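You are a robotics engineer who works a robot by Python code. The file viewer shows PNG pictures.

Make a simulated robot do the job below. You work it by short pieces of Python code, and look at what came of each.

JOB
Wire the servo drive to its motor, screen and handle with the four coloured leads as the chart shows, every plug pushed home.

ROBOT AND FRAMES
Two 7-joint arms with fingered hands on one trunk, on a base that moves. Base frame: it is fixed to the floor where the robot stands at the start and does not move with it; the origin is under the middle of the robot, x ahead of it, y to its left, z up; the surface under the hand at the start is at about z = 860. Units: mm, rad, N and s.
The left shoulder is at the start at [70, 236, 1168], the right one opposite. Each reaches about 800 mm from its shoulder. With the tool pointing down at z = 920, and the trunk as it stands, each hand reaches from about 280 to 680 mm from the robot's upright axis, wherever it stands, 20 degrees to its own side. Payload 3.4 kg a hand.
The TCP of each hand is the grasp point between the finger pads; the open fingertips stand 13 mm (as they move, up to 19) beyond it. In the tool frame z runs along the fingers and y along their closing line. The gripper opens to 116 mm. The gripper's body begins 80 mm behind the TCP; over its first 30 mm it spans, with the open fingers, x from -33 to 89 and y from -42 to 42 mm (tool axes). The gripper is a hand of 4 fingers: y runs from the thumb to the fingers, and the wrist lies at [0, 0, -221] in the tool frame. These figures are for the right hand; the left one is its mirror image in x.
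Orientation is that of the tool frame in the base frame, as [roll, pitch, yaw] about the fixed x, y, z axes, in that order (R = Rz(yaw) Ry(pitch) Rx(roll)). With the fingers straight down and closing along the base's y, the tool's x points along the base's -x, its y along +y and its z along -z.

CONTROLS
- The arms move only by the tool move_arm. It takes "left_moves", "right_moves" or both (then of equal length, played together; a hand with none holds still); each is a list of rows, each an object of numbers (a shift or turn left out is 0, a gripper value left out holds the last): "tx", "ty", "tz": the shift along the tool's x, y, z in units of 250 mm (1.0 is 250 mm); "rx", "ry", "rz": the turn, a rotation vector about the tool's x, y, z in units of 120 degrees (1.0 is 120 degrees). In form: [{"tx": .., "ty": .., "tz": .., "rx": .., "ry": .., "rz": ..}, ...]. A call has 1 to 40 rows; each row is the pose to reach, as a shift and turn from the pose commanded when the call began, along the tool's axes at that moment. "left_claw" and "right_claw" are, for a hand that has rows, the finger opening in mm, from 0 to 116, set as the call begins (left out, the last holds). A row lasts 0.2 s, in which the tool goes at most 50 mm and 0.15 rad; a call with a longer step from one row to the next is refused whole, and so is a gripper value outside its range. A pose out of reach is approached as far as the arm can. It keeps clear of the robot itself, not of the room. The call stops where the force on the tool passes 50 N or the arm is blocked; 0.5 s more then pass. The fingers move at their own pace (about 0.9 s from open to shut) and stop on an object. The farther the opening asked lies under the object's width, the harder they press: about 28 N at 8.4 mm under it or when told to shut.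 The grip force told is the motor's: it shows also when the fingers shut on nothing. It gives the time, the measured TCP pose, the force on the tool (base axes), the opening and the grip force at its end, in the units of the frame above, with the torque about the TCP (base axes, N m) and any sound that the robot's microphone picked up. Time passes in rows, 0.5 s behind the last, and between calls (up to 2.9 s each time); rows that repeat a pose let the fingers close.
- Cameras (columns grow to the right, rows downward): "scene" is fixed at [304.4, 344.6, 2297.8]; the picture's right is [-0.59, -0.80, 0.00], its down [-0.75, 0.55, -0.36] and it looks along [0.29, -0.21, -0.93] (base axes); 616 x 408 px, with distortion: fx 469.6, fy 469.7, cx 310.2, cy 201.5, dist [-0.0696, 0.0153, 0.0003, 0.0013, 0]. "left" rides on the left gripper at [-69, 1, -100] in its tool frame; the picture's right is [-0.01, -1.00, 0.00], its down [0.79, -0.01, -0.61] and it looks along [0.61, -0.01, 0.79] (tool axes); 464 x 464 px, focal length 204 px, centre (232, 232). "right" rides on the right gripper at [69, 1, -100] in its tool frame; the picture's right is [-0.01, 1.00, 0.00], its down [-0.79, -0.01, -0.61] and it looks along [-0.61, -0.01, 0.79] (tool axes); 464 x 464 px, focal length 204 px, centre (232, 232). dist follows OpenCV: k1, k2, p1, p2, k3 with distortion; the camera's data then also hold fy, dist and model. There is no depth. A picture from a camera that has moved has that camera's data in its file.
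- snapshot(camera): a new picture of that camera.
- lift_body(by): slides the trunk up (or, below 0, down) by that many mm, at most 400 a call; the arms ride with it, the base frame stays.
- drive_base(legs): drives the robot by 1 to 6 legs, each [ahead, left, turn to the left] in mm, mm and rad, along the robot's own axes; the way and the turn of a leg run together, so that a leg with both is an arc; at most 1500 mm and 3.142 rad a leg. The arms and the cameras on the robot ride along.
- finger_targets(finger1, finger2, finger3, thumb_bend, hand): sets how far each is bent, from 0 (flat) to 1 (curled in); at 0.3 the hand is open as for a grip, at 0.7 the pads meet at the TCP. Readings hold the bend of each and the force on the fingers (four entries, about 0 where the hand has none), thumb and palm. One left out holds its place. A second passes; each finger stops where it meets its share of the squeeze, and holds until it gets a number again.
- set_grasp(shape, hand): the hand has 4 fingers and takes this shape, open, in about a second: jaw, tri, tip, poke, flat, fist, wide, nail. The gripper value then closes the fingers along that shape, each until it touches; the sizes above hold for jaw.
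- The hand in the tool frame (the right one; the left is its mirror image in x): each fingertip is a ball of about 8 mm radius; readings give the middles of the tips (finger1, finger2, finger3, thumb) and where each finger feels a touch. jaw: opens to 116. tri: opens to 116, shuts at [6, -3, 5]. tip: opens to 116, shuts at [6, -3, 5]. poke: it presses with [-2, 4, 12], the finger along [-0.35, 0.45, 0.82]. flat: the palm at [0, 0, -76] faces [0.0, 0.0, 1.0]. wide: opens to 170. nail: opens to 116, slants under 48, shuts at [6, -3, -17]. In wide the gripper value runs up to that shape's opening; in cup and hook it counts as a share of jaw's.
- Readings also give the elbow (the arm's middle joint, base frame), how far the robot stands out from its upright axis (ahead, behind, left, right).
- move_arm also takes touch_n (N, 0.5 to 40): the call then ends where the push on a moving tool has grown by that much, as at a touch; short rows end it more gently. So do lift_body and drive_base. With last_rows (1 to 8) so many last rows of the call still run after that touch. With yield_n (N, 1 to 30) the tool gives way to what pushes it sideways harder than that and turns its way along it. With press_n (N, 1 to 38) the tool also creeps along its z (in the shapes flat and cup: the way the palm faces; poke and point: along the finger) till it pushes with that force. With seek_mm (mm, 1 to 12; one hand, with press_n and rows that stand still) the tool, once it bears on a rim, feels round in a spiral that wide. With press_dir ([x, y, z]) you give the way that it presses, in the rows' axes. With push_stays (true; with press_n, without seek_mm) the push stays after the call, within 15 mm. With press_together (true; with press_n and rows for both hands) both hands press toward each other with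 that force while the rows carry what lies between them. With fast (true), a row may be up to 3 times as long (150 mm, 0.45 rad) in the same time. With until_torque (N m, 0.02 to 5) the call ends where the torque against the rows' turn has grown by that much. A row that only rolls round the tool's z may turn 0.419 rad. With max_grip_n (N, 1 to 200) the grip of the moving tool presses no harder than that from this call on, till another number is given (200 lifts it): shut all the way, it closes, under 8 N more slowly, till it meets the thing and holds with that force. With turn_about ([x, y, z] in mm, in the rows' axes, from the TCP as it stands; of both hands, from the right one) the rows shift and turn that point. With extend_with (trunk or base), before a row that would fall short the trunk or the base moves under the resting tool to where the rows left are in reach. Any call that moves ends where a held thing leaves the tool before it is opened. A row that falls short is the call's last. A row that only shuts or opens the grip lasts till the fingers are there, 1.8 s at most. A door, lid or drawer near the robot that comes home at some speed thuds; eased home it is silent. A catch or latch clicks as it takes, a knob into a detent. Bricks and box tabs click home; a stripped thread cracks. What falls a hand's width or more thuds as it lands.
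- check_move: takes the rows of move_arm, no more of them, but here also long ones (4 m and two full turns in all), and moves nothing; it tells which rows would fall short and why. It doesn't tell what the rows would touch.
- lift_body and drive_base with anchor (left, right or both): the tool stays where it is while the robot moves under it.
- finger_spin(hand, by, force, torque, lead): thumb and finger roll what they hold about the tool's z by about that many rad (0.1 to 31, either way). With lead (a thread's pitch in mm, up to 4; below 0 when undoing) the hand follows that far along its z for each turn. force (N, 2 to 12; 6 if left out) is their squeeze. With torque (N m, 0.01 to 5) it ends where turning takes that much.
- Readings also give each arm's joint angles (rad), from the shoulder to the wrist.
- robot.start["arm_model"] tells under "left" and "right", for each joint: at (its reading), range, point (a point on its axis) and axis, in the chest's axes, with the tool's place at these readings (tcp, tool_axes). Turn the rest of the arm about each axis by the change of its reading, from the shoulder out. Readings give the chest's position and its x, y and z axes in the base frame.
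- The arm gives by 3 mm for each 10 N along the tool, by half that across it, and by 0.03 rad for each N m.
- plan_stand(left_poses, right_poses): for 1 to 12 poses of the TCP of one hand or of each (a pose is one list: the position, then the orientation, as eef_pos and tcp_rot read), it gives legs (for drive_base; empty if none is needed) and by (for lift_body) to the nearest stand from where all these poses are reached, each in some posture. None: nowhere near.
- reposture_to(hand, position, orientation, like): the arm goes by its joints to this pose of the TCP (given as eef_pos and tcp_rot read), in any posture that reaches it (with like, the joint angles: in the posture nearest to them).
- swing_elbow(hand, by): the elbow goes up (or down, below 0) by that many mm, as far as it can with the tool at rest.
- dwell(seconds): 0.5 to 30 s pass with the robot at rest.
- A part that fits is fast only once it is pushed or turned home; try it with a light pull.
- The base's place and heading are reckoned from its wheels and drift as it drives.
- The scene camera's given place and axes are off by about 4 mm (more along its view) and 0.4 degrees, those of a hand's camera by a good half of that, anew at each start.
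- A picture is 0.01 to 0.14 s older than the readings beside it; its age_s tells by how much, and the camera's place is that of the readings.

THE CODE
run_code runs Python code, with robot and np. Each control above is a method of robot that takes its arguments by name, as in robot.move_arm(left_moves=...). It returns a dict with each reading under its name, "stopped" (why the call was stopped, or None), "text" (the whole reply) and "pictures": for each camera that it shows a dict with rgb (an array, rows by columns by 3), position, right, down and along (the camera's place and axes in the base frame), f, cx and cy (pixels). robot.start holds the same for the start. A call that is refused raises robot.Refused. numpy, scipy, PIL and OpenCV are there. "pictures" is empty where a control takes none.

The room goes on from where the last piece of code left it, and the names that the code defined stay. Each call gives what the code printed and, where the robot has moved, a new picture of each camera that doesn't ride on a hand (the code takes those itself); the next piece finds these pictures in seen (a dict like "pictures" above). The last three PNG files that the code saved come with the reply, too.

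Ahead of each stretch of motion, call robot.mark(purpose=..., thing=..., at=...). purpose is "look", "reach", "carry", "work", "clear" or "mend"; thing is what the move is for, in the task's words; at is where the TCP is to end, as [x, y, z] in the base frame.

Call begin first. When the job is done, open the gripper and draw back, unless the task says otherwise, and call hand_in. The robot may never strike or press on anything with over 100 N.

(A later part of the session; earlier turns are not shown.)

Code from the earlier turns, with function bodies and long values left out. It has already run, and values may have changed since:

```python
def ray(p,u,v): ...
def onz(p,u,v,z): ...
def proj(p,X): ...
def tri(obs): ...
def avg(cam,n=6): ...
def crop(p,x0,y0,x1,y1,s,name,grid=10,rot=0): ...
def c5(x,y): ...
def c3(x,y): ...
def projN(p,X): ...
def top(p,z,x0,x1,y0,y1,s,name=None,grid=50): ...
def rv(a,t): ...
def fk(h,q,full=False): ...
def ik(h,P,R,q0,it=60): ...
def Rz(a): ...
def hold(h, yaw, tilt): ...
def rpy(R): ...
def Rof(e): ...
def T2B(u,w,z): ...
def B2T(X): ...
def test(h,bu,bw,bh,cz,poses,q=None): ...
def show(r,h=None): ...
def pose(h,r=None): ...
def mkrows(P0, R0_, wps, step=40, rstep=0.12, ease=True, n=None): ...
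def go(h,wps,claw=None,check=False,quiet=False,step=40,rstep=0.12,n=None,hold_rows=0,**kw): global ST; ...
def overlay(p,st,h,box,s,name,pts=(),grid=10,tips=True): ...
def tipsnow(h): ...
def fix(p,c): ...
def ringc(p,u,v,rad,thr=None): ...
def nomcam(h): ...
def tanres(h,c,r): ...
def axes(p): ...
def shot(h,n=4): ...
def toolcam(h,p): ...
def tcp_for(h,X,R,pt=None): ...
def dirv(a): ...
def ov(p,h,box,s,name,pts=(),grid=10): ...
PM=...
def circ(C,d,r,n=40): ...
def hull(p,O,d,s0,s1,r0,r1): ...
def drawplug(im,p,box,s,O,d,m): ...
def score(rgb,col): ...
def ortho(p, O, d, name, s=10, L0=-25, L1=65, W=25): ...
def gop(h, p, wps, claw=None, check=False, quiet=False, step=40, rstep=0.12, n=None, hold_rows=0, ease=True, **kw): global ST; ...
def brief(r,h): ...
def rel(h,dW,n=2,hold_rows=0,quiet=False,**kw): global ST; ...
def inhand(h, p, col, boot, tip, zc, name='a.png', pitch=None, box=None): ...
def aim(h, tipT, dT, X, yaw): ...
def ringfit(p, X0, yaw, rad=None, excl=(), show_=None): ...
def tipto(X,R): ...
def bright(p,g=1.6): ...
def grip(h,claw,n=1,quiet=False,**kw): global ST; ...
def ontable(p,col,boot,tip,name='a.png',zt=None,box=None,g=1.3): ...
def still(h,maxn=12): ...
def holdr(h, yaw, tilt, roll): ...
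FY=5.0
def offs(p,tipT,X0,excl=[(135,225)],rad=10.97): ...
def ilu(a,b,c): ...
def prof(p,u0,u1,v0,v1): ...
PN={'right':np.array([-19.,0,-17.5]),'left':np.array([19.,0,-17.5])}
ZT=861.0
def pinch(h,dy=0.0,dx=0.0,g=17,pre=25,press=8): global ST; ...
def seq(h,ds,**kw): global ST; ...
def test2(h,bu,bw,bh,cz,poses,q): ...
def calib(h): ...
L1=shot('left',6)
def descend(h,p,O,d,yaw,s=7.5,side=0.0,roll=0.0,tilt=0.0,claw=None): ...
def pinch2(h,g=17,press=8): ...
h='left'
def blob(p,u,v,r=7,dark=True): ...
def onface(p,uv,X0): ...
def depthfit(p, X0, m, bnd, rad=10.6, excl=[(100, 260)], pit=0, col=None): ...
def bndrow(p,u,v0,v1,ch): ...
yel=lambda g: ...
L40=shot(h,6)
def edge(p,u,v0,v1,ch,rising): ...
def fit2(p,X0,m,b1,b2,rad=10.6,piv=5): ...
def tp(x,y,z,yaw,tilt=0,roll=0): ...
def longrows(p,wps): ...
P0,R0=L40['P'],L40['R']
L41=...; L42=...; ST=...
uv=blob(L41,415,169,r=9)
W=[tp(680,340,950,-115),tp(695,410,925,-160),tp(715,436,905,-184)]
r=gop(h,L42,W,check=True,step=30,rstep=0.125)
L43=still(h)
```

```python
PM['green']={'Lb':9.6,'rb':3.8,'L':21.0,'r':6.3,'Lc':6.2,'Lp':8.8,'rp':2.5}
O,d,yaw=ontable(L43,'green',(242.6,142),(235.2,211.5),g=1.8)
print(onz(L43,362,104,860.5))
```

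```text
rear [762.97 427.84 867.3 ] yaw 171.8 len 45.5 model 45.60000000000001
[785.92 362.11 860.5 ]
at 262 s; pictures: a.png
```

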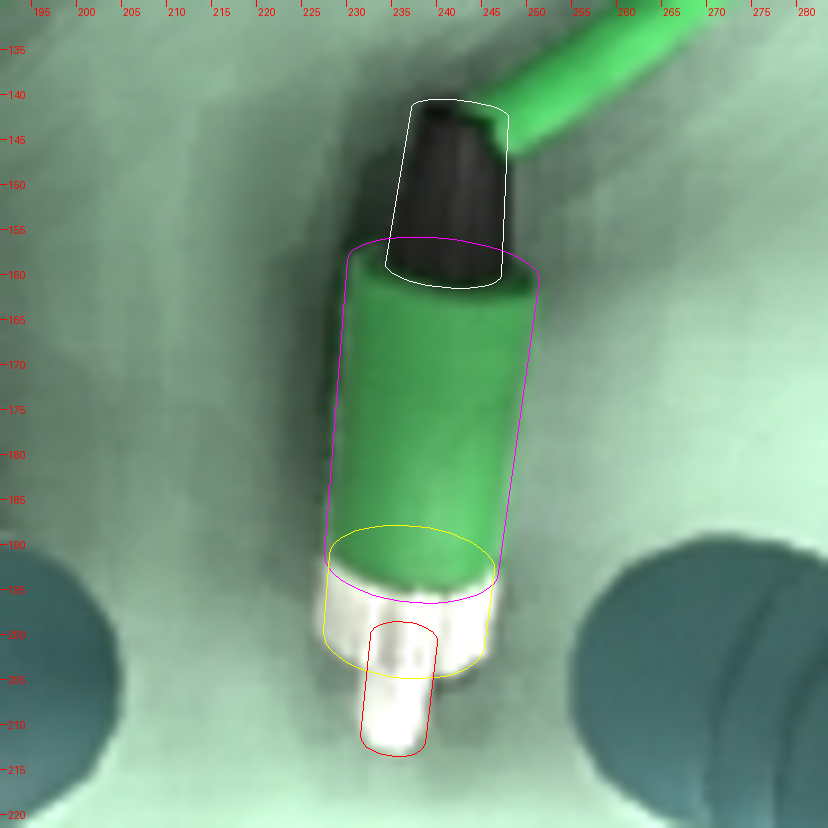

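```python
PR=np.array([-19,0,-17.5])
Rg=holdr(h,yaw,1.5,-1.5); G=O+d*10.5; G[2]=ZT+9.2
robot.mark(purpose='reach',thing='green lead, first plug',at=[float(x) for x in tcp_for(h,G,Rg,PR)])
gop(h,L43,[(tcp_for(h,G+[0,0,17],Rg,PR),Rg),(tcp_for(h,G+[0,0,-6],Rg,PR),Rg)],step=3.5,touch_n=2.0,ease=False)
L44=shot(h,1); L44=shot(h,2); print('pinch',L44['P']+L44['R']@PR,G)
ov(bright(L44,1.6),h,(130,130,330,330),5,'a.png')
```

```text
stopped: stopped in row 12 (left hand): the force on the tool changed by as much as was asked; the commanded pose now lies on the row's line, as far along as the tool got | t 264.9
   left_eef_pos: [732.8, 434.1, 852.8]
   left_tcp_rot: [3.119, -0.026, 2.992]
   left_wrist_force: [1.1, -0.2, 0.1]
   left_moment: [0.03, -0.01, 0.0]
   left_finger_force: 0.0
   left_bend: [0.66, 0.66, 0.67, 0.48]
   left_finger forces: [0.1, 0.0, 0.1, 0.0, 0.6, 0.0]
   left_fingertips: [[-18.7, 19.6, -16.9], [18.8, 19.8, -16.3], [18.9, -19.8, -16.4], [-18.9, -20.1, -17.3]]
   left_touch: [-, -, -, [-23.0, -17.3, -7.8]]
   left_joint angles: [0.932, 1.042, -1.257, 1.473, -1.878, 1.325, -1.391]
   stopped in row 12 (left hand): the force on the tool changed by as much as was asked; the commanded pose now lies on the row's line, as far along as the tool got
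pinch [751.98 429.38 869.59] [752.58 429.34 870.2 ]
at 265 s; pictures: scene, a.png
```

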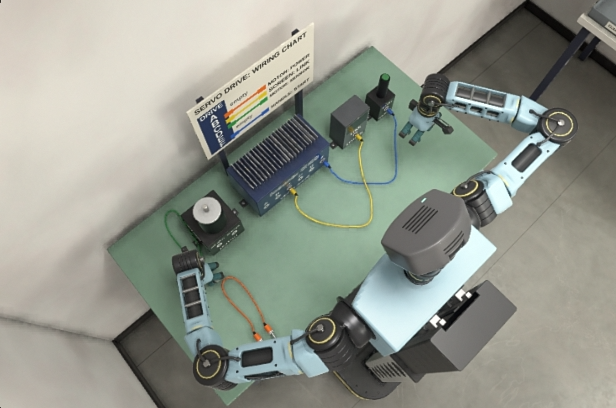

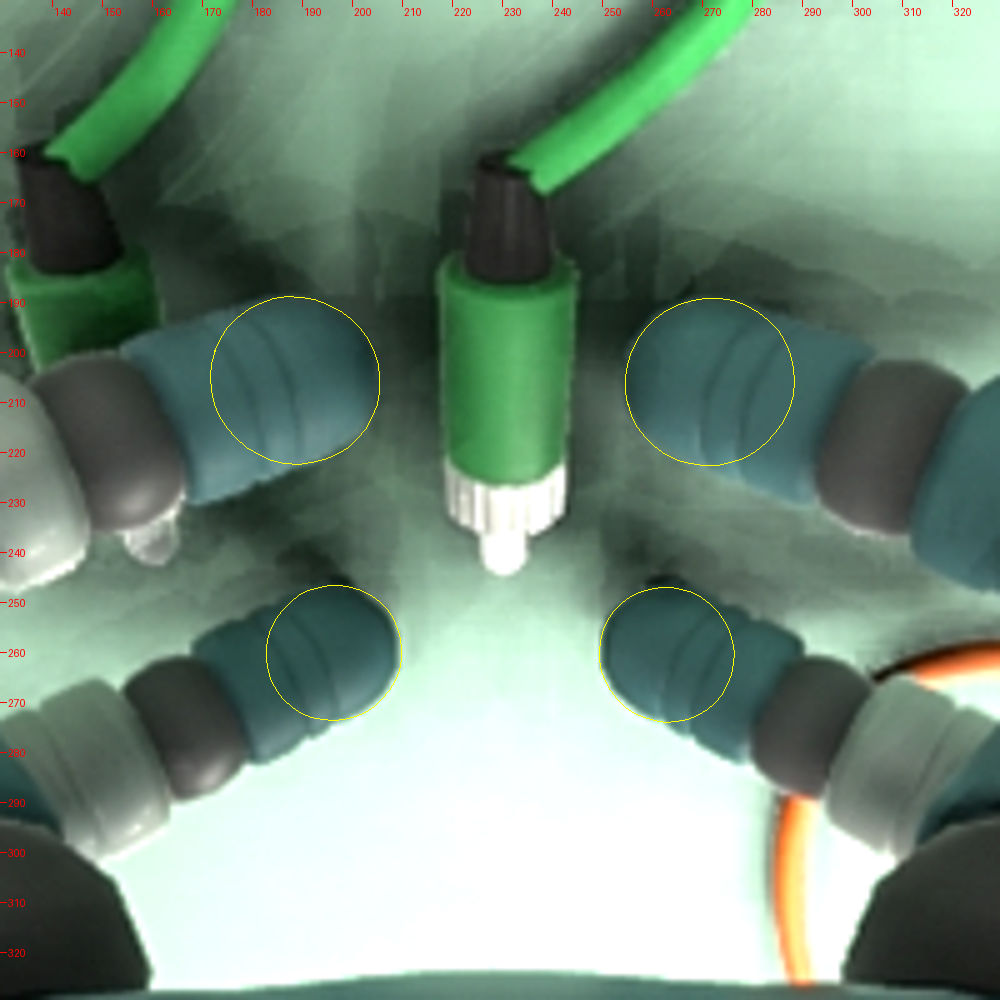

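```python
grip(h,0,n=6,press_n=3,max_grip_n=8)
q=shot(h,2); ov(bright(q,1.6),h,(130,130,330,330),4,'b.png')
ff=ST['left_finger forces']
if ff[0]>3 and ff[4]>3:
    P0,R0=q['P'],q['R']; Rn=holdr(h,169,0,0)
    Gn=np.array([677,438,ZT+9.2])
    robot.mark(purpose='carry',thing='green lead, first plug, drawn clear of the motor',at=[float(x) for x in tcp_for(h,Gn,Rn,PR)])
    gop(h,q,[(P0+[-3,0,7],R0),(tcp_for(h,Gn+[8,-1,7],Rn,PR),Rn),(tcp_for(h,Gn+[0,0,1.5],Rn,PR),Rn)],step=10,hold_rows=1)
    L45=still(h)
    crop(bright(L45,1.4),0,0,464,464,2,'a.png',grid=20); print(L45['P']+L45['R']@PR)
```

```text
stopped: None | t 268.1
   left_eef_pos: [732.2, 432.5, 852.8]
   left_tcp_rot: [3.119, -0.025, 2.994]
   left_wrist_force: [-0.4, -0.8, 3.1]
   left_mean force: [-0.51, -0.6, 3.59]
   left_moment: [-0.02, -0.07, -0.03]
   left_finger_force: 7.9
   left_bend: [0.73, 0.76, 0.77, 0.48]
   left_finger forces: [6.8, 0.1, 0.0, 0.0, 8.2, 0.1]
   left_fingertips: [[-19.5, 11.5, -18.2], [18.3, 6.2, -19.0], [19.2, -5.9, -18.4], [-19.7, -11.4, -17.5]]
   left_touch: [[-18.8, 6.2, -17.1], -, -, [-20.3, -7.0, -16.6]]
   left_joint angles: [0.929, 1.04, -1.258, 1.47, -1.88, 1.319, -1.393]
   opening 5.7
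stopped: None | t 270.6
   left_eef_pos: [659.9, 442.6, 854.3]
   left_tcp_rot: [-3.139, -0.009, 2.947]
   left_wrist_force: [-0.1, -0.1, 0.1]
   left_moment: [-0.01, -0.03, -0.02]
   left_finger_force: 7.7
   left_bend: [0.73, 0.76, 0.77, 0.48]
   left_finger forces: [5.8, 0.1, 0.0, 0.0, 5.8, 0.0]
   left_fingertips: [[-19.5, 11.5, -18.2], [18.3, 6.2, -19.0], [19.2, -5.9, -18.4], [-19.7, -11.4, -17.5]]
   left_touch: [[-18.7, 5.8, -17.6], -, -, [-18.9, -5.9, -17.3]]
   left_joint angles: [0.817, 1.312, -1.264, 1.777, -1.845, 1.204, -1.375]
still after 1 7.58461
[678.04 438.38 870.96]
at 271 s; pictures: scene, b.png, a.png
```

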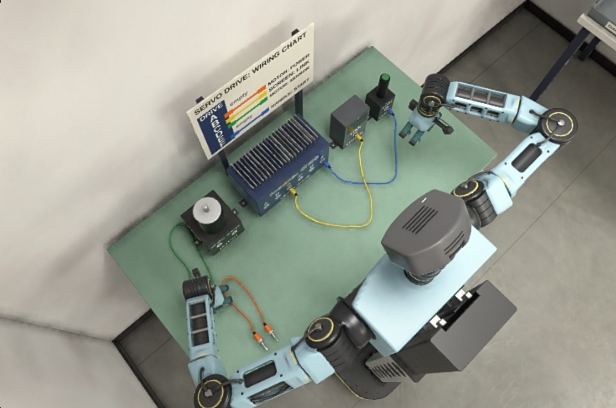

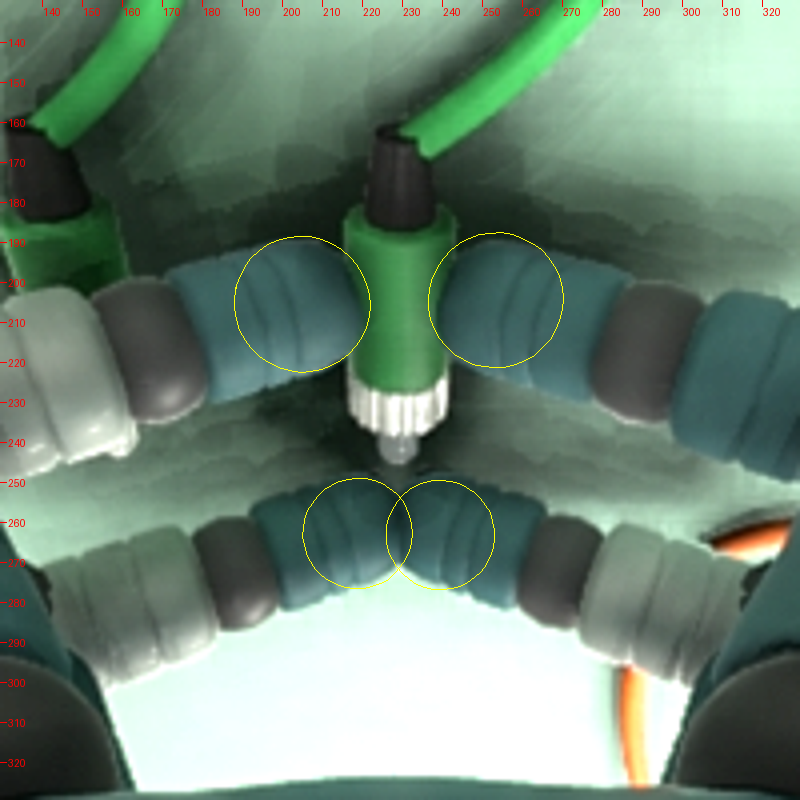

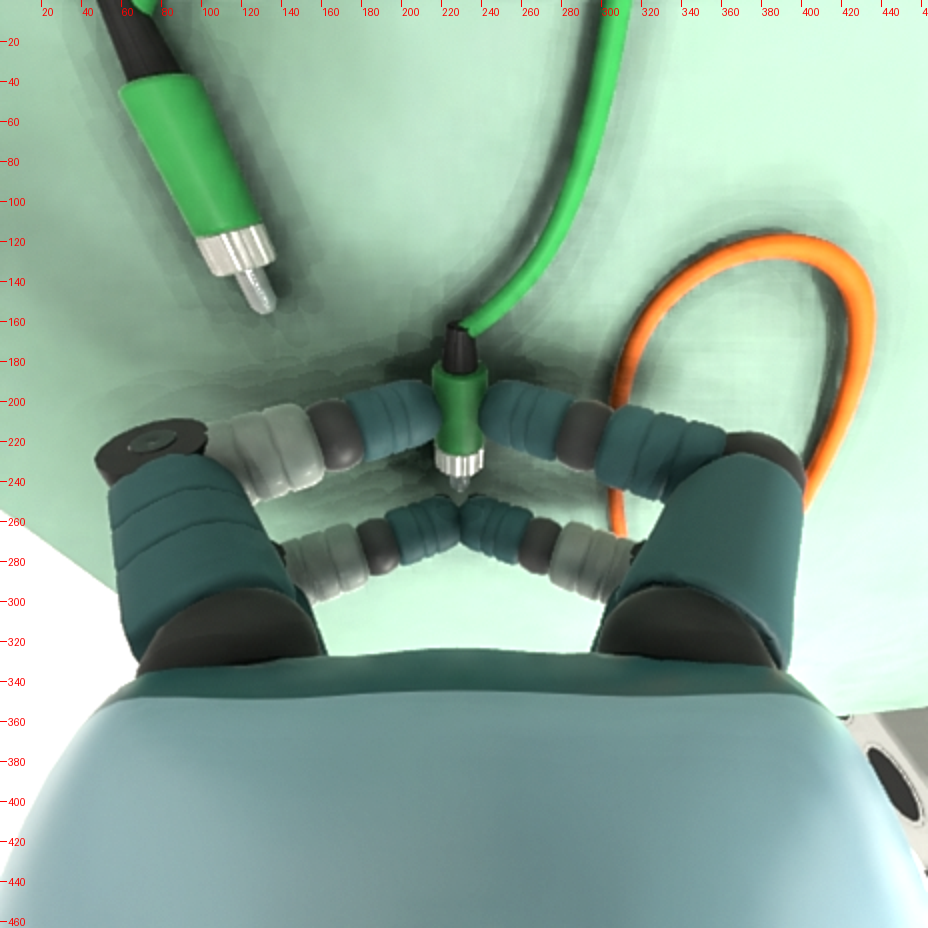

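```python
Rn=holdr(h,187,0,0); Gn=L45['P']+L45['R']@PR+[-2,0,-1.2]
gop(h,L45,[(tcp_for(h,Gn,Rn,PR),Rn)],n=4,ease=False)
grip(h,22,max_grip_n=200)
L46=still(h)
crop(bright(L46,1.4),100,60,360,320,4,'b.png',grid=10)
```

```text
stopped: None | t 272.1
   left_eef_pos: [657.6, 436.5, 852.6]
   left_tcp_rot: [-3.133, -0.002, -3.024]
   left_wrist_force: [0.0, 0.5, 0.0]
   left_moment: [-0.03, 0.04, 0.01]
   left_finger_force: 8.2
   left_bend: [0.73, 0.76, 0.77, 0.48]
   left_finger forces: [5.8, 0.1, 0.1, 0.0, 5.8, 0.0]
   left_fingertips: [[-19.5, 11.5, -18.2], [18.3, 6.2, -19.0], [19.2, -5.9, -18.4], [-19.7, -11.4, -17.5]]
   left_touch: [[-18.7, 6.6, -18.0], -, -, [-18.6, -5.5, -16.9]]
   left_joint angles: [0.792, 1.321, -1.248, 1.798, -1.85, 1.19, -1.051]
stopped: None | t 273.4
   left_eef_pos: [657.9, 436.2, 852.7]
   left_tcp_rot: [-3.133, -0.002, -3.026]
   left_wrist_force: [0.0, 0.0, 0.1]
   left_mean force: [0.11, -0.12, -0.03]
   left_moment: [0.0, 0.0, -0.02]
   left_finger_force: 0.0
   left_bend: [0.67, 0.68, 0.68, 0.48]
   left_finger forces: [0.0, 0.1, 0.1, 0.1, 0.0, 0.1]
   left_fingertips: [[-19.2, 19.9, -17.6], [19.0, 17.4, -17.5], [19.5, -18.7, -17.1], [-19.0, -19.6, -17.7]]
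   left_joint angles: [0.794, 1.319, -1.248, 1.798, -1.85, 1.19, -1.051]
   opening 22.5
still after 1 9.5616
at 274 s; pictures: scene, b.png
```

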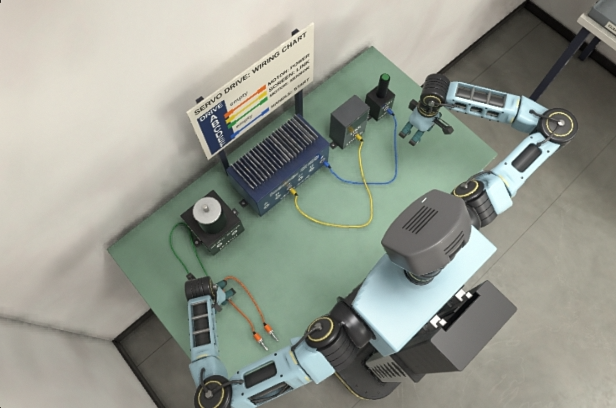

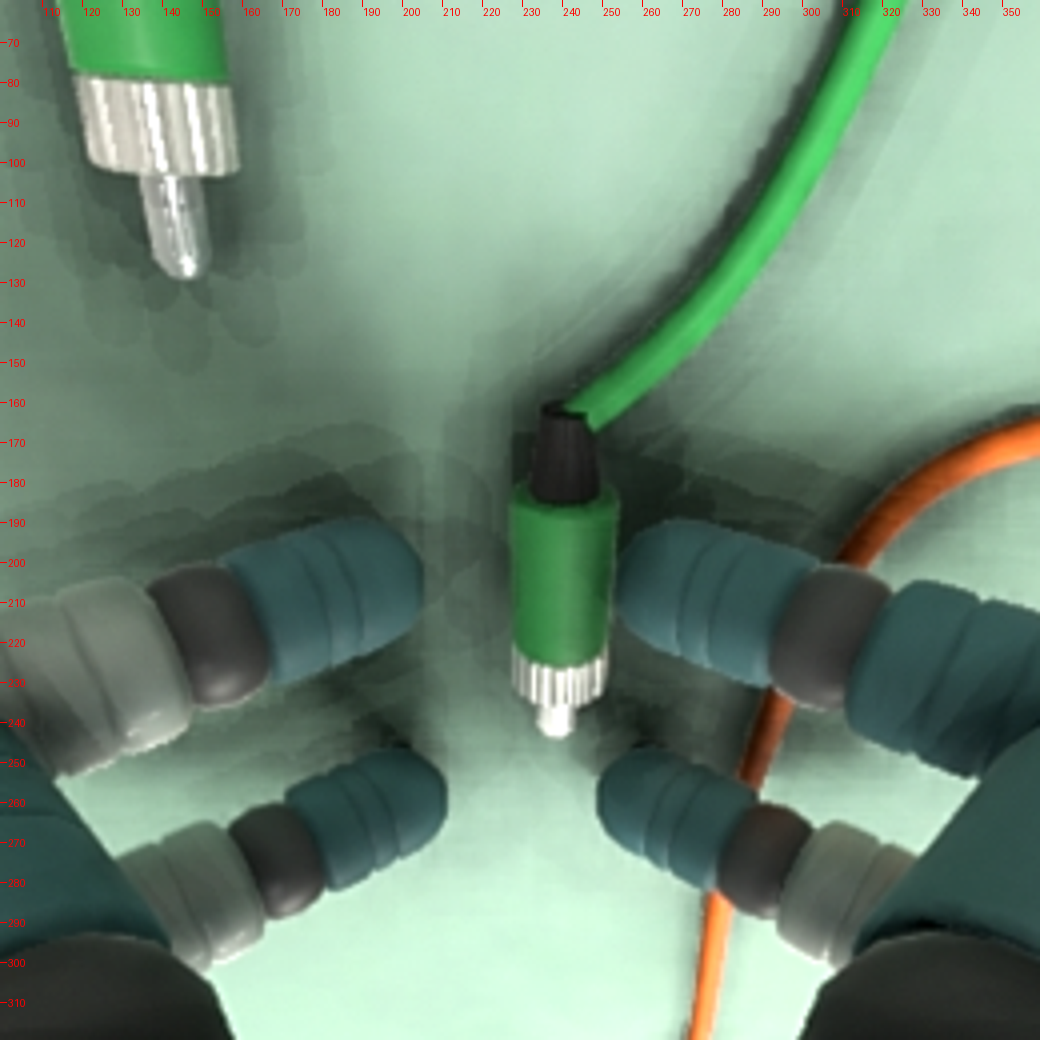

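```python
O,d,yaw=ontable(L46,'green',(241,162),(238.3,242),g=1.5)
G=O+d*7.5
for px in [(255,155),(270,143),(283,128),(296,111),(308,90),(320,62)]:
    X=onz(L46,*px,ZT+2.3); print(px,X, ((X-G)@d).round(1), ((X-G)@dirv(yaw+90)).round(1))
X=onz(L46,145,128,ZT+6); print('g2 tip',X,((X-G)@d).round(1), ((X-G)@dirv(yaw+90)).round(1))
for px in [(310,200),(290,240),(276,300),(330,175)]:
    X=onz(L46,*px,ZT+2.3); print('orange',px,X, ((X-G)@d).round(1), ((X-G)@dirv(yaw+90)).round(1))
```

```text
rear [687.68 434.99 867.3 ] yaw -173.2 len 45.5 model 45.60000000000001
(255, 155) [699.74 430.05 863.3 ] -18.9 6.3
(270, 143) [705.48 424.62 863.3 ] -23.9 12.4
(283, 128) [711.85 420.69 863.3 ] -29.8 17.1
(296, 111) [718.39 417.28 863.3 ] -35.9 21.2
(308, 90) [725.54 414.97 863.3 ] -42.7 24.4
(320, 62) [733.81 413.62 863.3 ] -50.8 26.7
g2 tip [705.68 475.62 867.  ] -30.2 -38.2
orange (310, 200) [681.   397.61 863.3 ] 3.6 36.3
orange (290, 240) [653.84 399.85 863.3 ] 30.3 30.9
orange (276, 300) [593.86 392.59 863.3 ] 90.7 30.9
orange (330, 175) [694.99 392.94 863.3 ] -9.8 42.6
at 274 s; pictures: a.png
```

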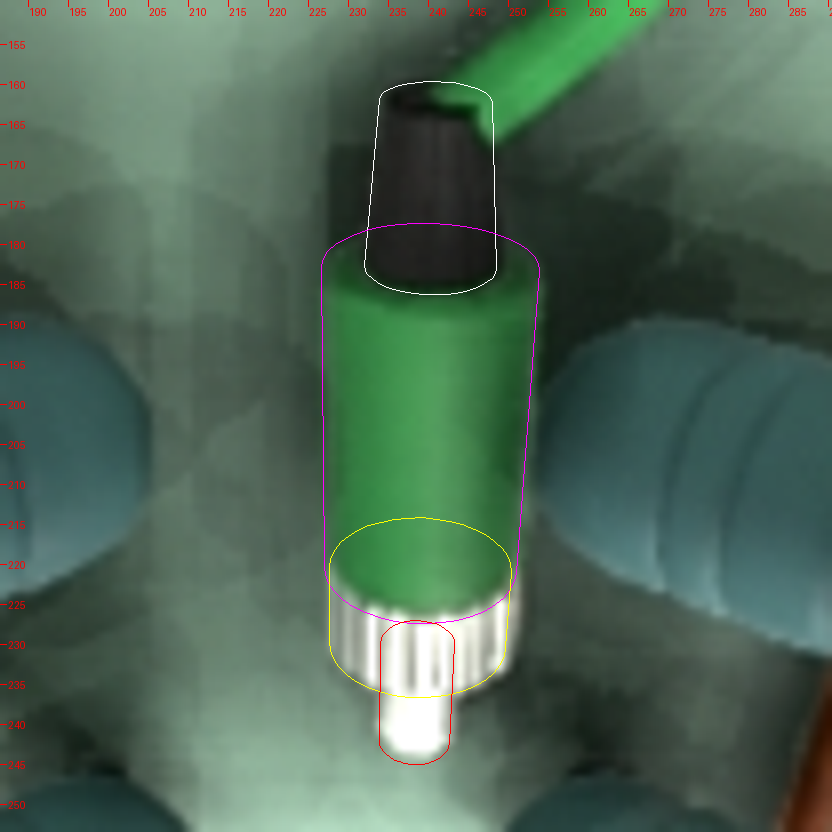

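```python
Rg=holdr(h,yaw+2,-3,0); G=O+d*7.5; G[2]=ZT+9.2
robot.mark(purpose='reach',thing='green lead, first plug',at=[float(x) for x in tcp_for(h,G,Rg,PN[h])])
P0,R0=L46['P'],L46['R']
gop(h,L46,[(P0+[6,-1,10],R0),(tcp_for(h,G+[0,0,13],Rg,PN[h]),Rg)],n=5,hold_rows=1)
L47=still(h)
ov(bright(L47,1.4),h,(140,130,340,330),5,'b.png')
```

```text
stopped: None | t 275.2
   left_eef_pos: [698.2, 437.1, 867.2]
   left_tcp_rot: [-3.138, 0.052, -2.986]
   left_wrist_force: [0.3, -1.3, -0.9]
   left_moment: [0.0, -0.03, 0.01]
   left_finger_force: 0.1
   left_bend: [0.67, 0.68, 0.67, 0.48]
   left_finger forces: [0.0, 0.1, 0.0, 0.1, 0.0, 0.0]
   left_fingertips: [[-19.2, 19.9, -17.6], [18.7, 18.9, -18.5], [19.5, -18.7, -17.1], [-19.0, -19.6, -17.7]]
   left_joint angles: [0.841, 1.239, -1.213, 1.714, -1.874, 1.225, -1.03]
still after 1 9.008682
at 275 s; pictures: scene, b.png
```

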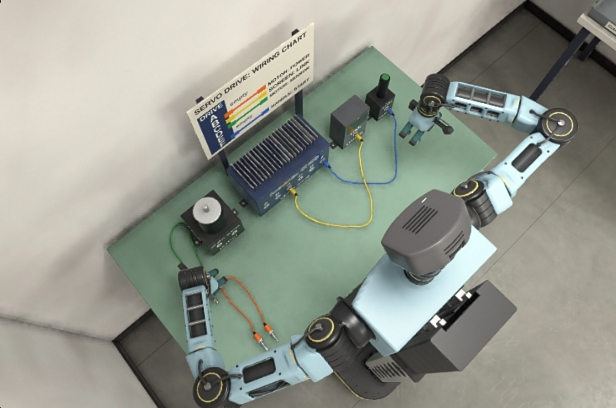

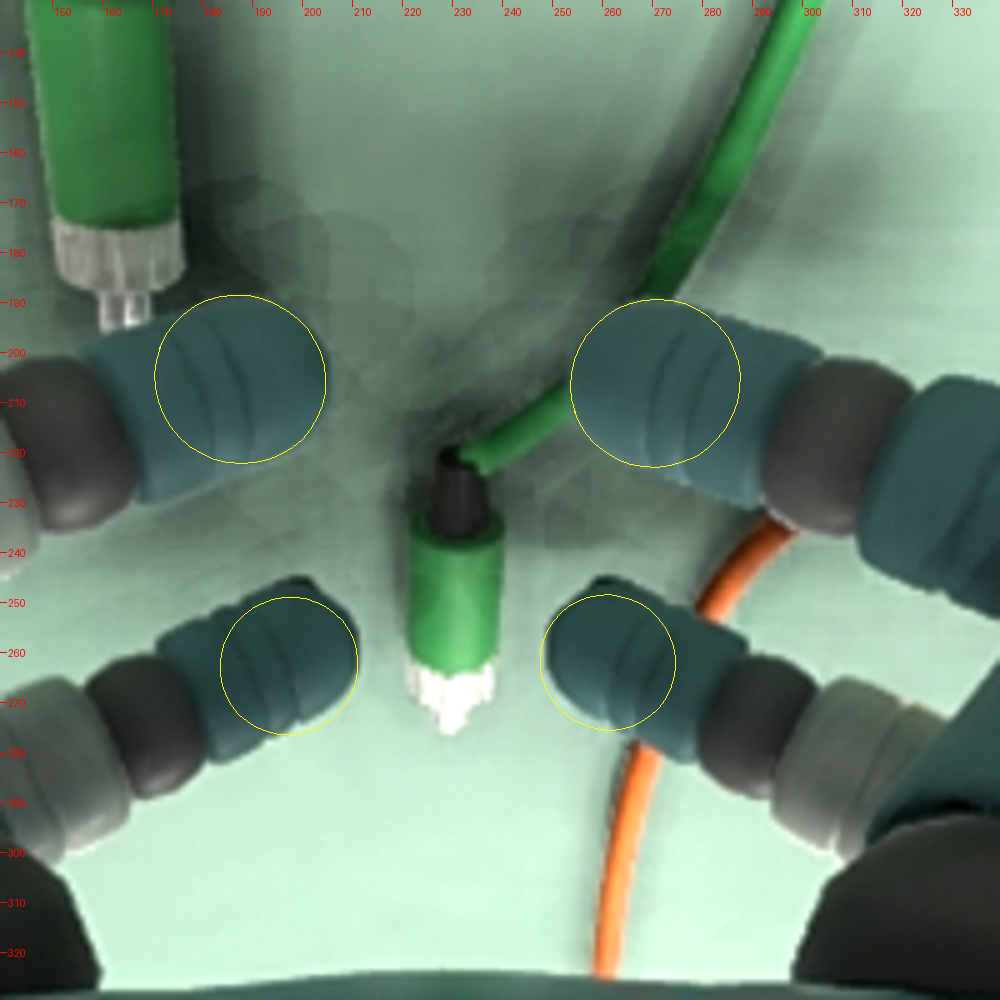

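```python
O,d,yaw=ontable(L47,'green',(231.5,221),(229.7,274.5),g=1.5,name='t.png')
Rg=holdr(h,yaw+2,-3,0); G=O+d*7.5+dirv(yaw+90)*-1.5; G[2]=ZT+9.2
gop(h,L47,[(tcp_for(h,G+[0,0,8],Rg,PN[h]),Rg),(tcp_for(h,G+[0,0,-5],Rg,PN[h]),Rg)],step=3.5,touch_n=2.0,ease=False)
L48=shot(h,1); L48=shot(h,2); print('pinch',L48['P']+L48['R']@PN[h],G)
ov(bright(L48,1.4),h,(140,130,340,330),5,'b.png')
```

```text
rear [688.55 434.82 867.3 ] yaw -172.3 len 45.8 model 45.60000000000001
stopped: stopped in row 6 (left hand): the force on the tool changed by as much as was asked; the commanded pose now lies on the row's line, as far along as the tool got | t 277.1
   left_eef_pos: [701.6, 439.5, 852.0]
   left_tcp_rot: [3.137, 0.047, -2.977]
   left_wrist_force: [0.4, 0.0, 1.0]
   left_moment: [0.0, 0.02, 0.0]
   left_finger_force: 0.1
   left_bend: [0.67, 0.67, 0.67, 0.48]
   left_finger forces: [0.0, 0.4, 0.0, 0.0, 0.1, 0.0]
   left_fingertips: [[-19.1, 19.1, -18.3], [18.7, 19.3, -17.6], [19.6, -19.0, -17.9], [-19.0, -19.6, -17.7]]
   left_touch: [-, [23.2, 16.8, -8.2], -, -]
   left_joint angles: [0.829, 1.206, -1.222, 1.669, -1.892, 1.211, -1.028]
   stopped in row 6 (left hand): the force on the tool changed by as much as was asked; the commanded pose now lies on the row's line, as far along as the tool got
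pinch [680.86 435.77 868.37] [680.92 435.3  870.2 ]
at 277 s; pictures: scene, t.png, b.png
```

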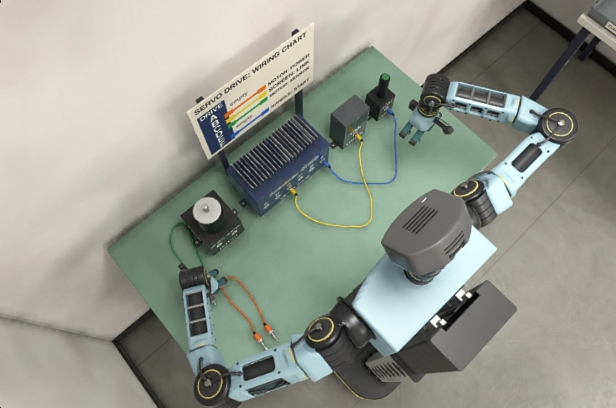

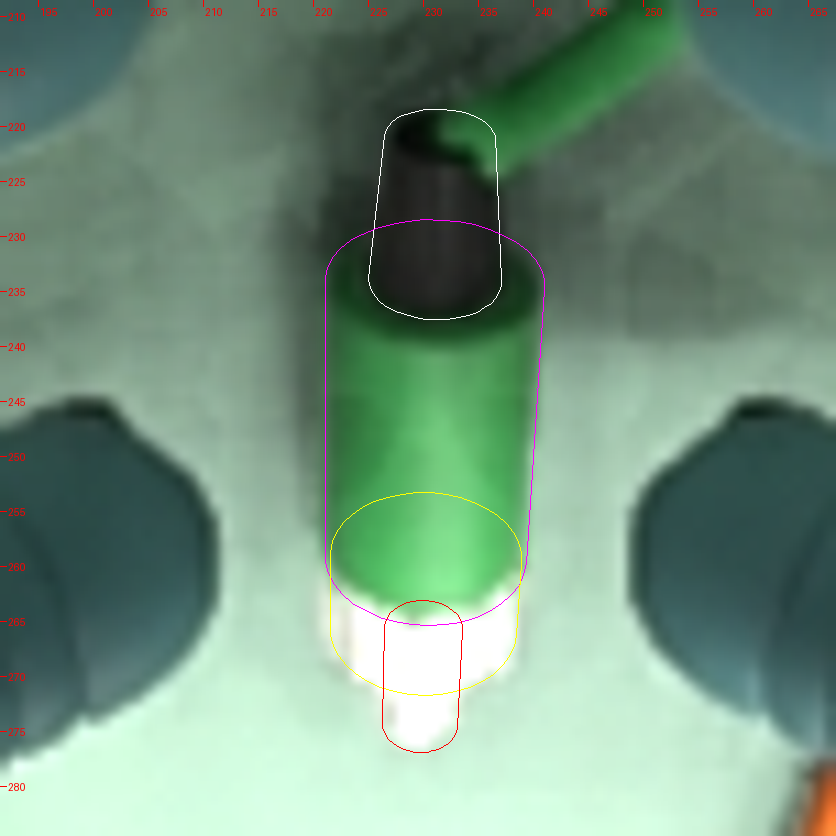

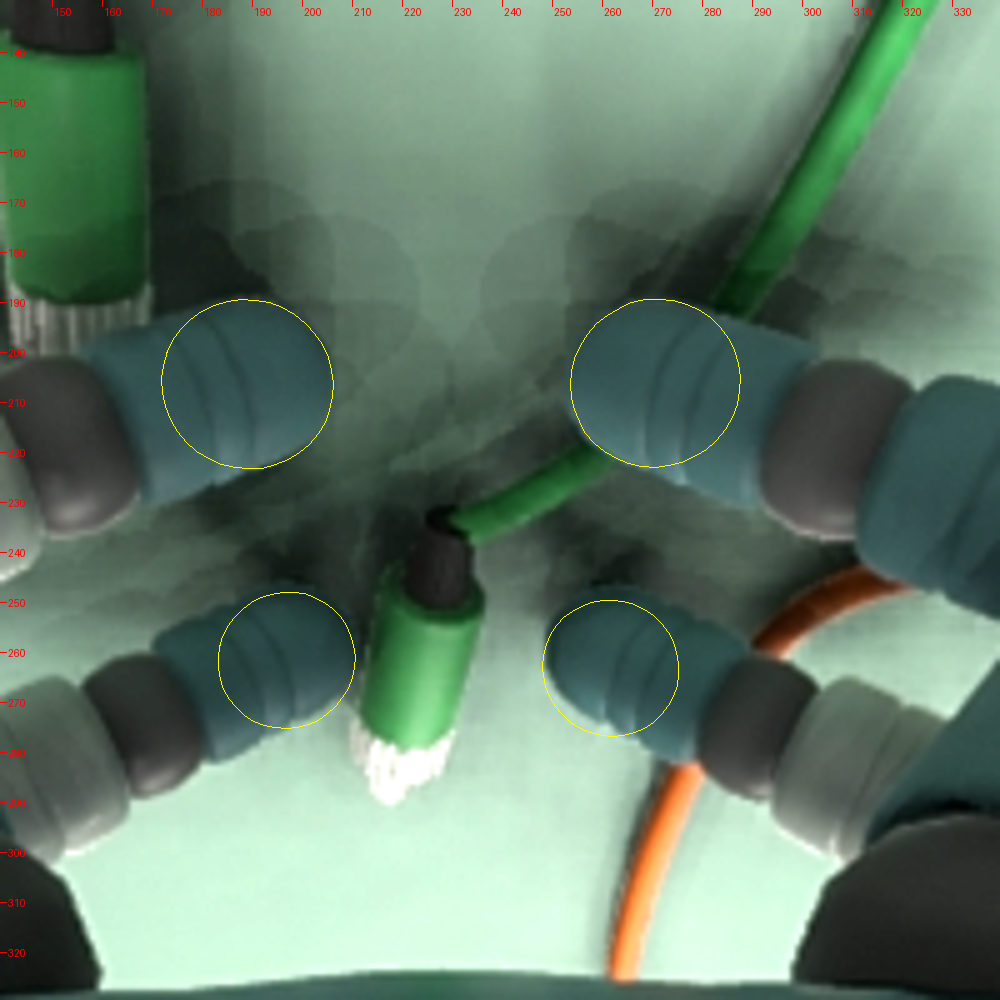

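```python
L48=still(h)
O,d,yaw=ontable(L48,'green',(228.7,233.7),(217.3,288.5),g=1.3,zt=860)
cur=L48['P']+L48['R']@PN[h]; hy=np.degrees(np.arctan2(L48['R'][1,0],L48['R'][0,0]))
print('hand yaw',hy,'pinch rel plug',(cur-O)@d,(cur-O)@dirv(yaw+90))
for px in [(245,227),(258,219),(287,191),(298,175)]:
    X=onz(L48,*px,ZT+2.3); print(px,X, ((X-cur)@dirv(hy)).round(1), ((X-cur)@dirv(hy+90)).round(1))
```

```text
still after 1 10.769531
rear [689.83 439.42 866.3 ] yaw 179.6 len 46.2 model 45.60000000000001
hand yaw -170.5612333716396 pinch rel plug 8.940999533135896 3.7139055521300723
(245, 227) [703.36 430.9  863.3 ] -21.4 8.5
(258, 219) [709.63 425.06 863.3 ] -26.6 15.3
(287, 191) [727.77 414.85 863.3 ] -42.8 28.3
(298, 175) [736.38 412.34 863.3 ] -50.9 32.2
at 277 s; pictures: a.png
```

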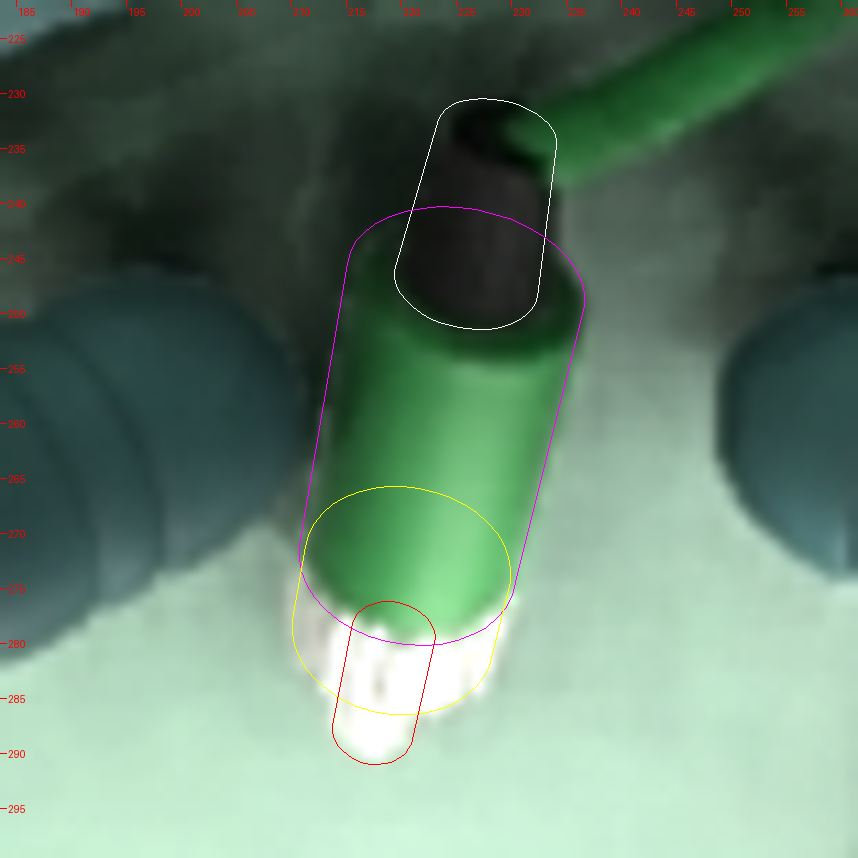

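```python
Rg=holdr(h,yaw+1.5,-3,0); G=O+d*8+dirv(yaw+90)*0.5; G[2]=cur[2]+1.2
gop(h,L48,[(tcp_for(h,G,Rg,PN[h]),Rg)],n=4,ease=False,claw=18,hold_rows=1)
L49=still(h)
ov(bright(L49,1.4),h,(140,130,340,330),5,'b.png')
```

```text
stopped: None | t 278.8
   left_eef_pos: [701.6, 439.1, 854.7]
   left_tcp_rot: [-3.136, 0.053, -3.125]
   left_wrist_force: [0.0, -0.4, -0.9]
   left_moment: [0.01, 0.01, 0.0]
   left_finger_force: 0.1
   left_bend: [0.7, 0.69, 0.69, 0.48]
   left_finger forces: [0.1, 0.1, 0.0, 0.0, 0.0, 0.1]
   left_fingertips: [[-19.2, 17.5, -17.3], [19.3, 17.2, -17.5], [19.2, -18.0, -16.6], [-19.5, -17.2, -18.4]]
   left_joint angles: [0.829, 1.215, -1.222, 1.667, -1.871, 1.194, -1.19]
still after 4 8.448425
at 279 s; pictures: scene, b.png
```

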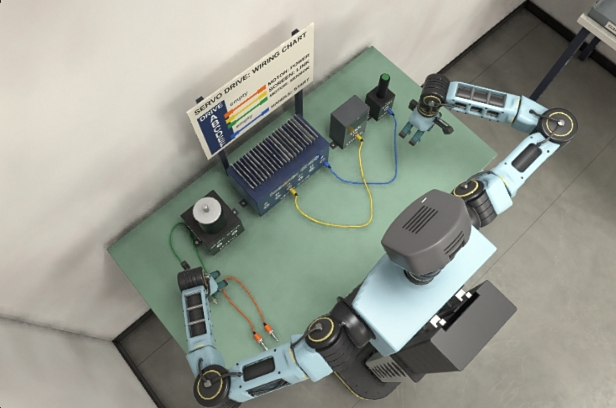

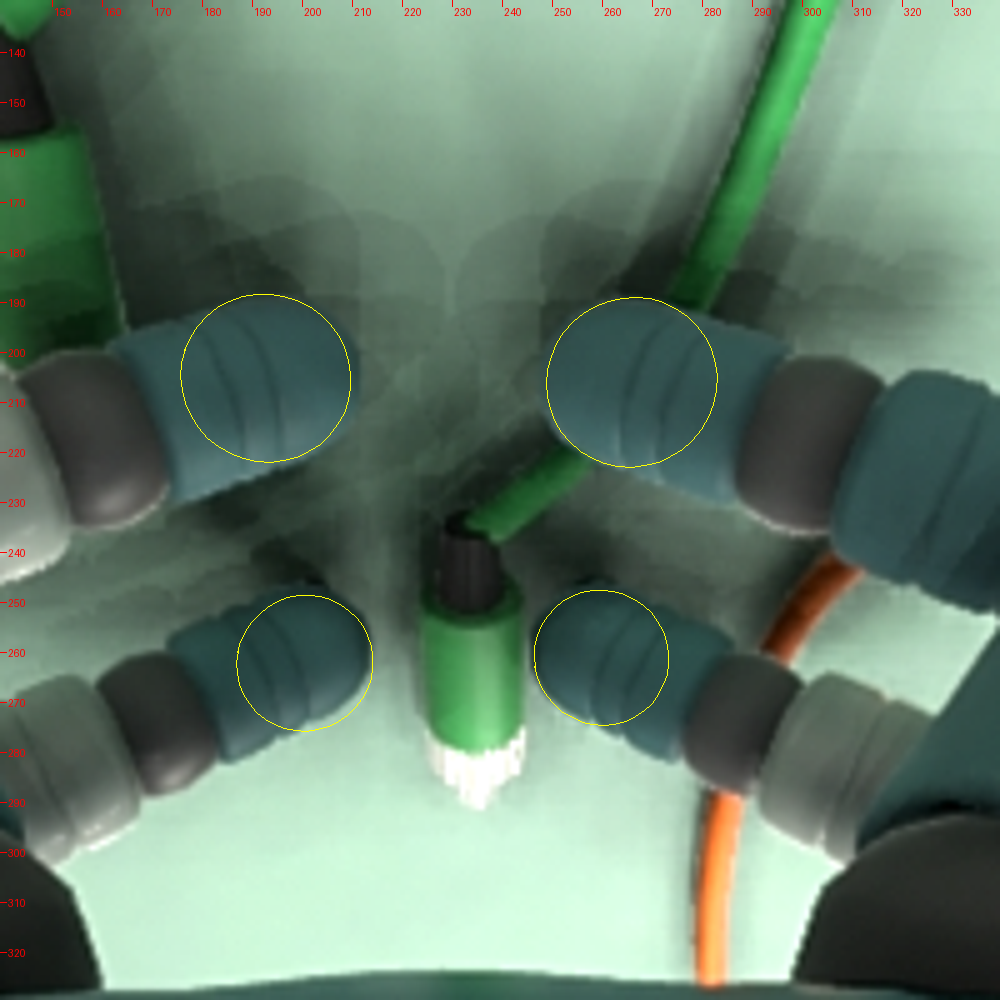

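```python
ST=robot.move_arm(left_moves=[dict(tx=0.0)]*4,press_n=3); print(ST['stopped'],ST['left_eef_pos'],ST['left_finger forces'],ST.get('left_touch'))
L50=pinch2(h,g=22,press=8)
ov(bright(L50,1.4),h,(140,130,340,330),5,'b.png')
crop(bright(L50,1.2),200,220,262,305,11,'a.png',grid=5)
```

```text
None [702.5, 438.5, 852.4] [0.1, 1.4, 1.3, 0.1, 0.0, 0.0] [None, [23.4, 13.8, -8.2], [22.8, -14.9, -8.3], None]
None [0.1, 6.1, 5.9, 0.1, 0.0, 0.0] [[-18.9, 5.5, -18.2], [19.5, 12.0, -18.2], [18.4, -11.5, -17.9], [-18.9, -6.1, -18.1]] [None, [20.0, 6.5, -15.0], [20.0, -7.0, -15.7], None]
stopped: None | t 283.4
   left_eef_pos: [702.9, 438.5, 850.0]
   left_tcp_rot: [-3.136, 0.05, -3.121]
   left_wrist_force: [0.5, 0.3, 7.5]
   left_mean force: [0.79, 0.45, 5.27]
   left_moment: [-0.01, 0.2, -0.01]
   left_finger_force: 21.9
   left_bend: [0.77, 0.74, 0.74, 0.56]
   left_finger forces: [0.0, 23.2, 22.7, 0.0, 0.0, 0.0]
   left_fingertips: [[-18.3, 5.2, -18.5], [18.4, 11.1, -18.8], [19.2, -11.3, -19.3], [-18.7, -4.7, -19.4]]
   left_touch: [-, [19.4, 6.0, -18.5], [19.1, -7.1, -17.7], -]
   left_joint angles: [0.827, 1.204, -1.223, 1.655, -1.874, 1.192, -1.192]
   opening 0.3
at 283 s; pictures: scene, b.png, a.png
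```

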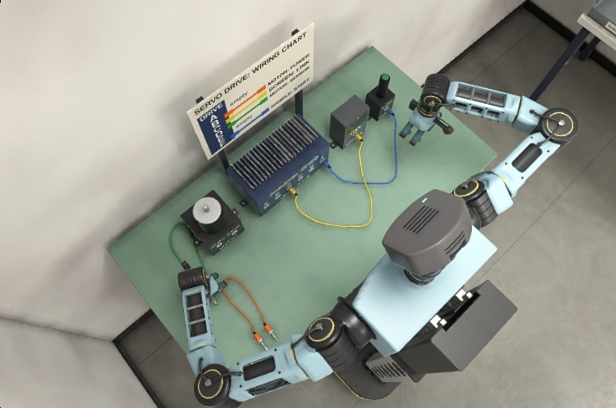

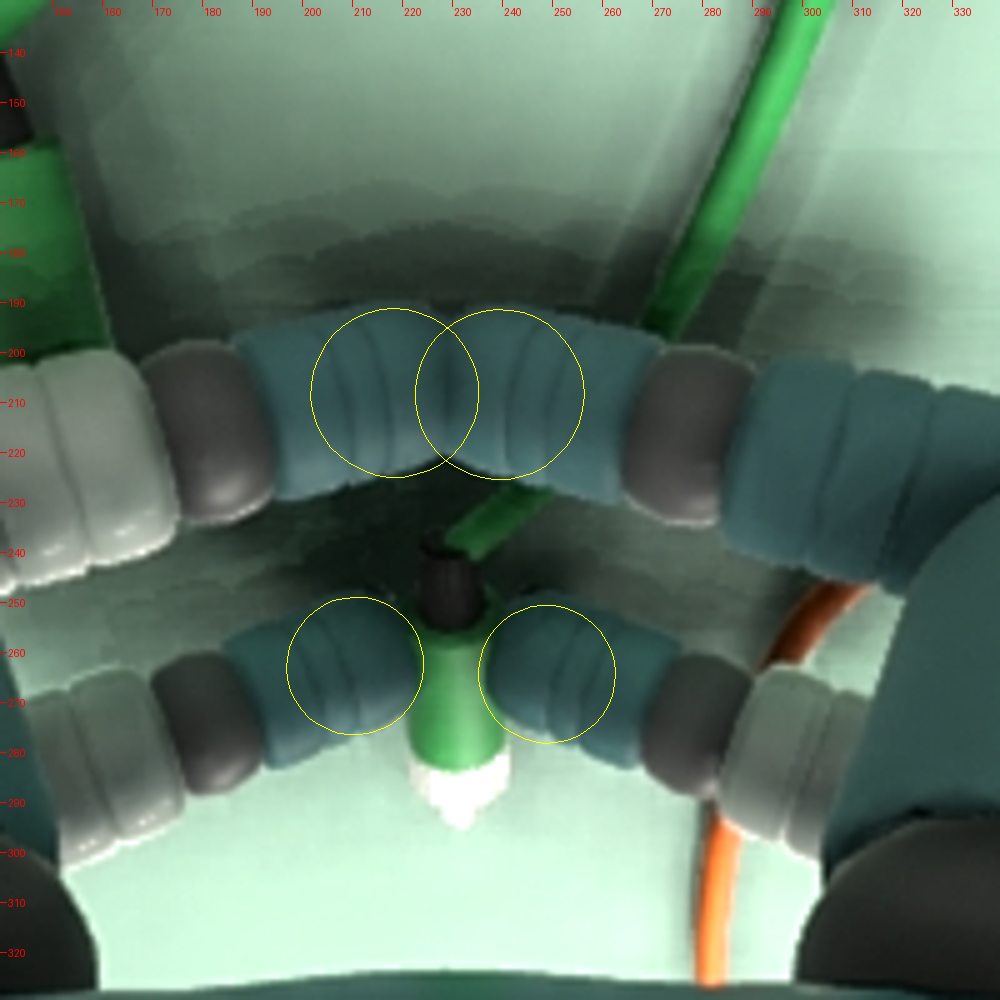

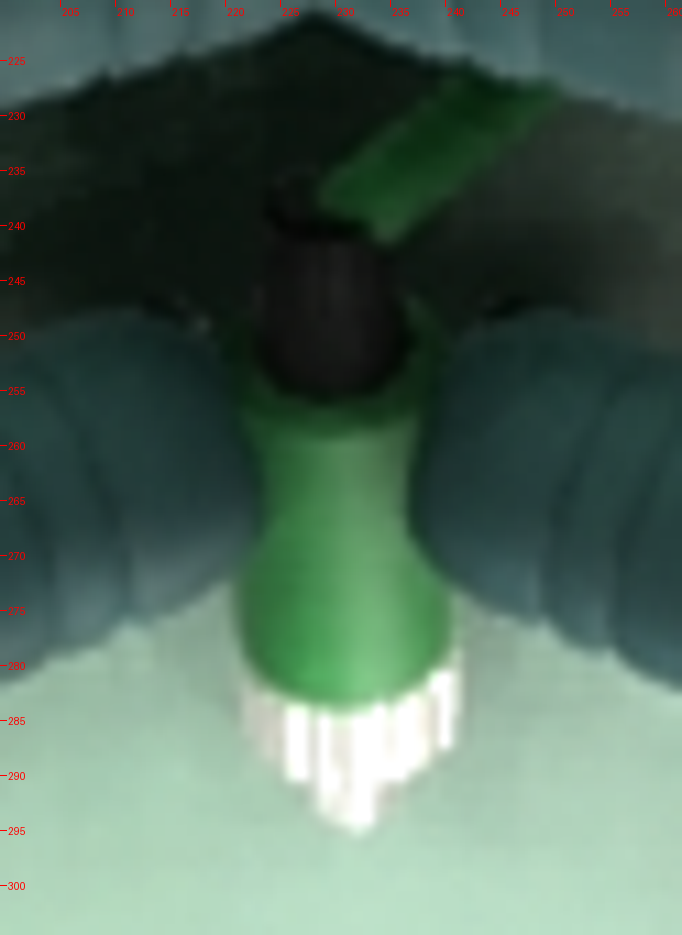

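```python
nT=L50['R'].T@[0,0,-1.]; pt=np.degrees(np.arctan2(nT[0],nT[2])); print(pt)
tipT,dT=inhand(h,bright(L50),'green',(228.8,238.6),(231.5,293.0),-15.5,pitch=pt,box=(200,220,262,305),name='t.png')
SS=np.array([793.5,267,908.5])
P1,R1=aim(h,tipT,dT,SS-dirv(FY)*24+[0,0,2],FY); print(P1,rpy(R1))
P0,R0=L50['P'],L50['R']
W=[(P0+[0,0,10],R0),(P0+[-2,-2,30],R0),tp(678,385,922,-140,-3),tp(688,315,922,-75,-3),tp(715,270,915,-20,-3),(P1,R1)]
r=gop(h,L50,W,check=True,step=18,rstep=0.125)
if 'every row' in r['text']:
    robot.mark(purpose='carry',thing='green lead, first plug to motor socket SENSOR',at=[float(x) for x in P1])
    gop(h,L50,W,step=18,rstep=0.125,hold_rows=1)
    L51=still(h)
    crop(bright(L51,1.3),0,0,464,464,2,'a.png',grid=20)
    crop(bright(L51,1.4),190,220,280,340,8,'b.png',grid=10)
```

```text
2.977832868232026
pitch by length 4.1 len 46.5 tip [ 49.97  -1.25 -17.11] dir [ 1.   -0.04 -0.05] pinch from body rear 5.9
[718.93 261.06 896.01] [3.14 0.05 0.05]
30 left hand would fall short: row 30 (row 30: joint 7 at its end (1 is at the shoulder); short by 1.0 mm and 0.82 rad; another posture of the arm reaches the last pose; with extend_with the robot looks for a place from which the rows are in reach)
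at 283 s; pictures: scene, t.png
```

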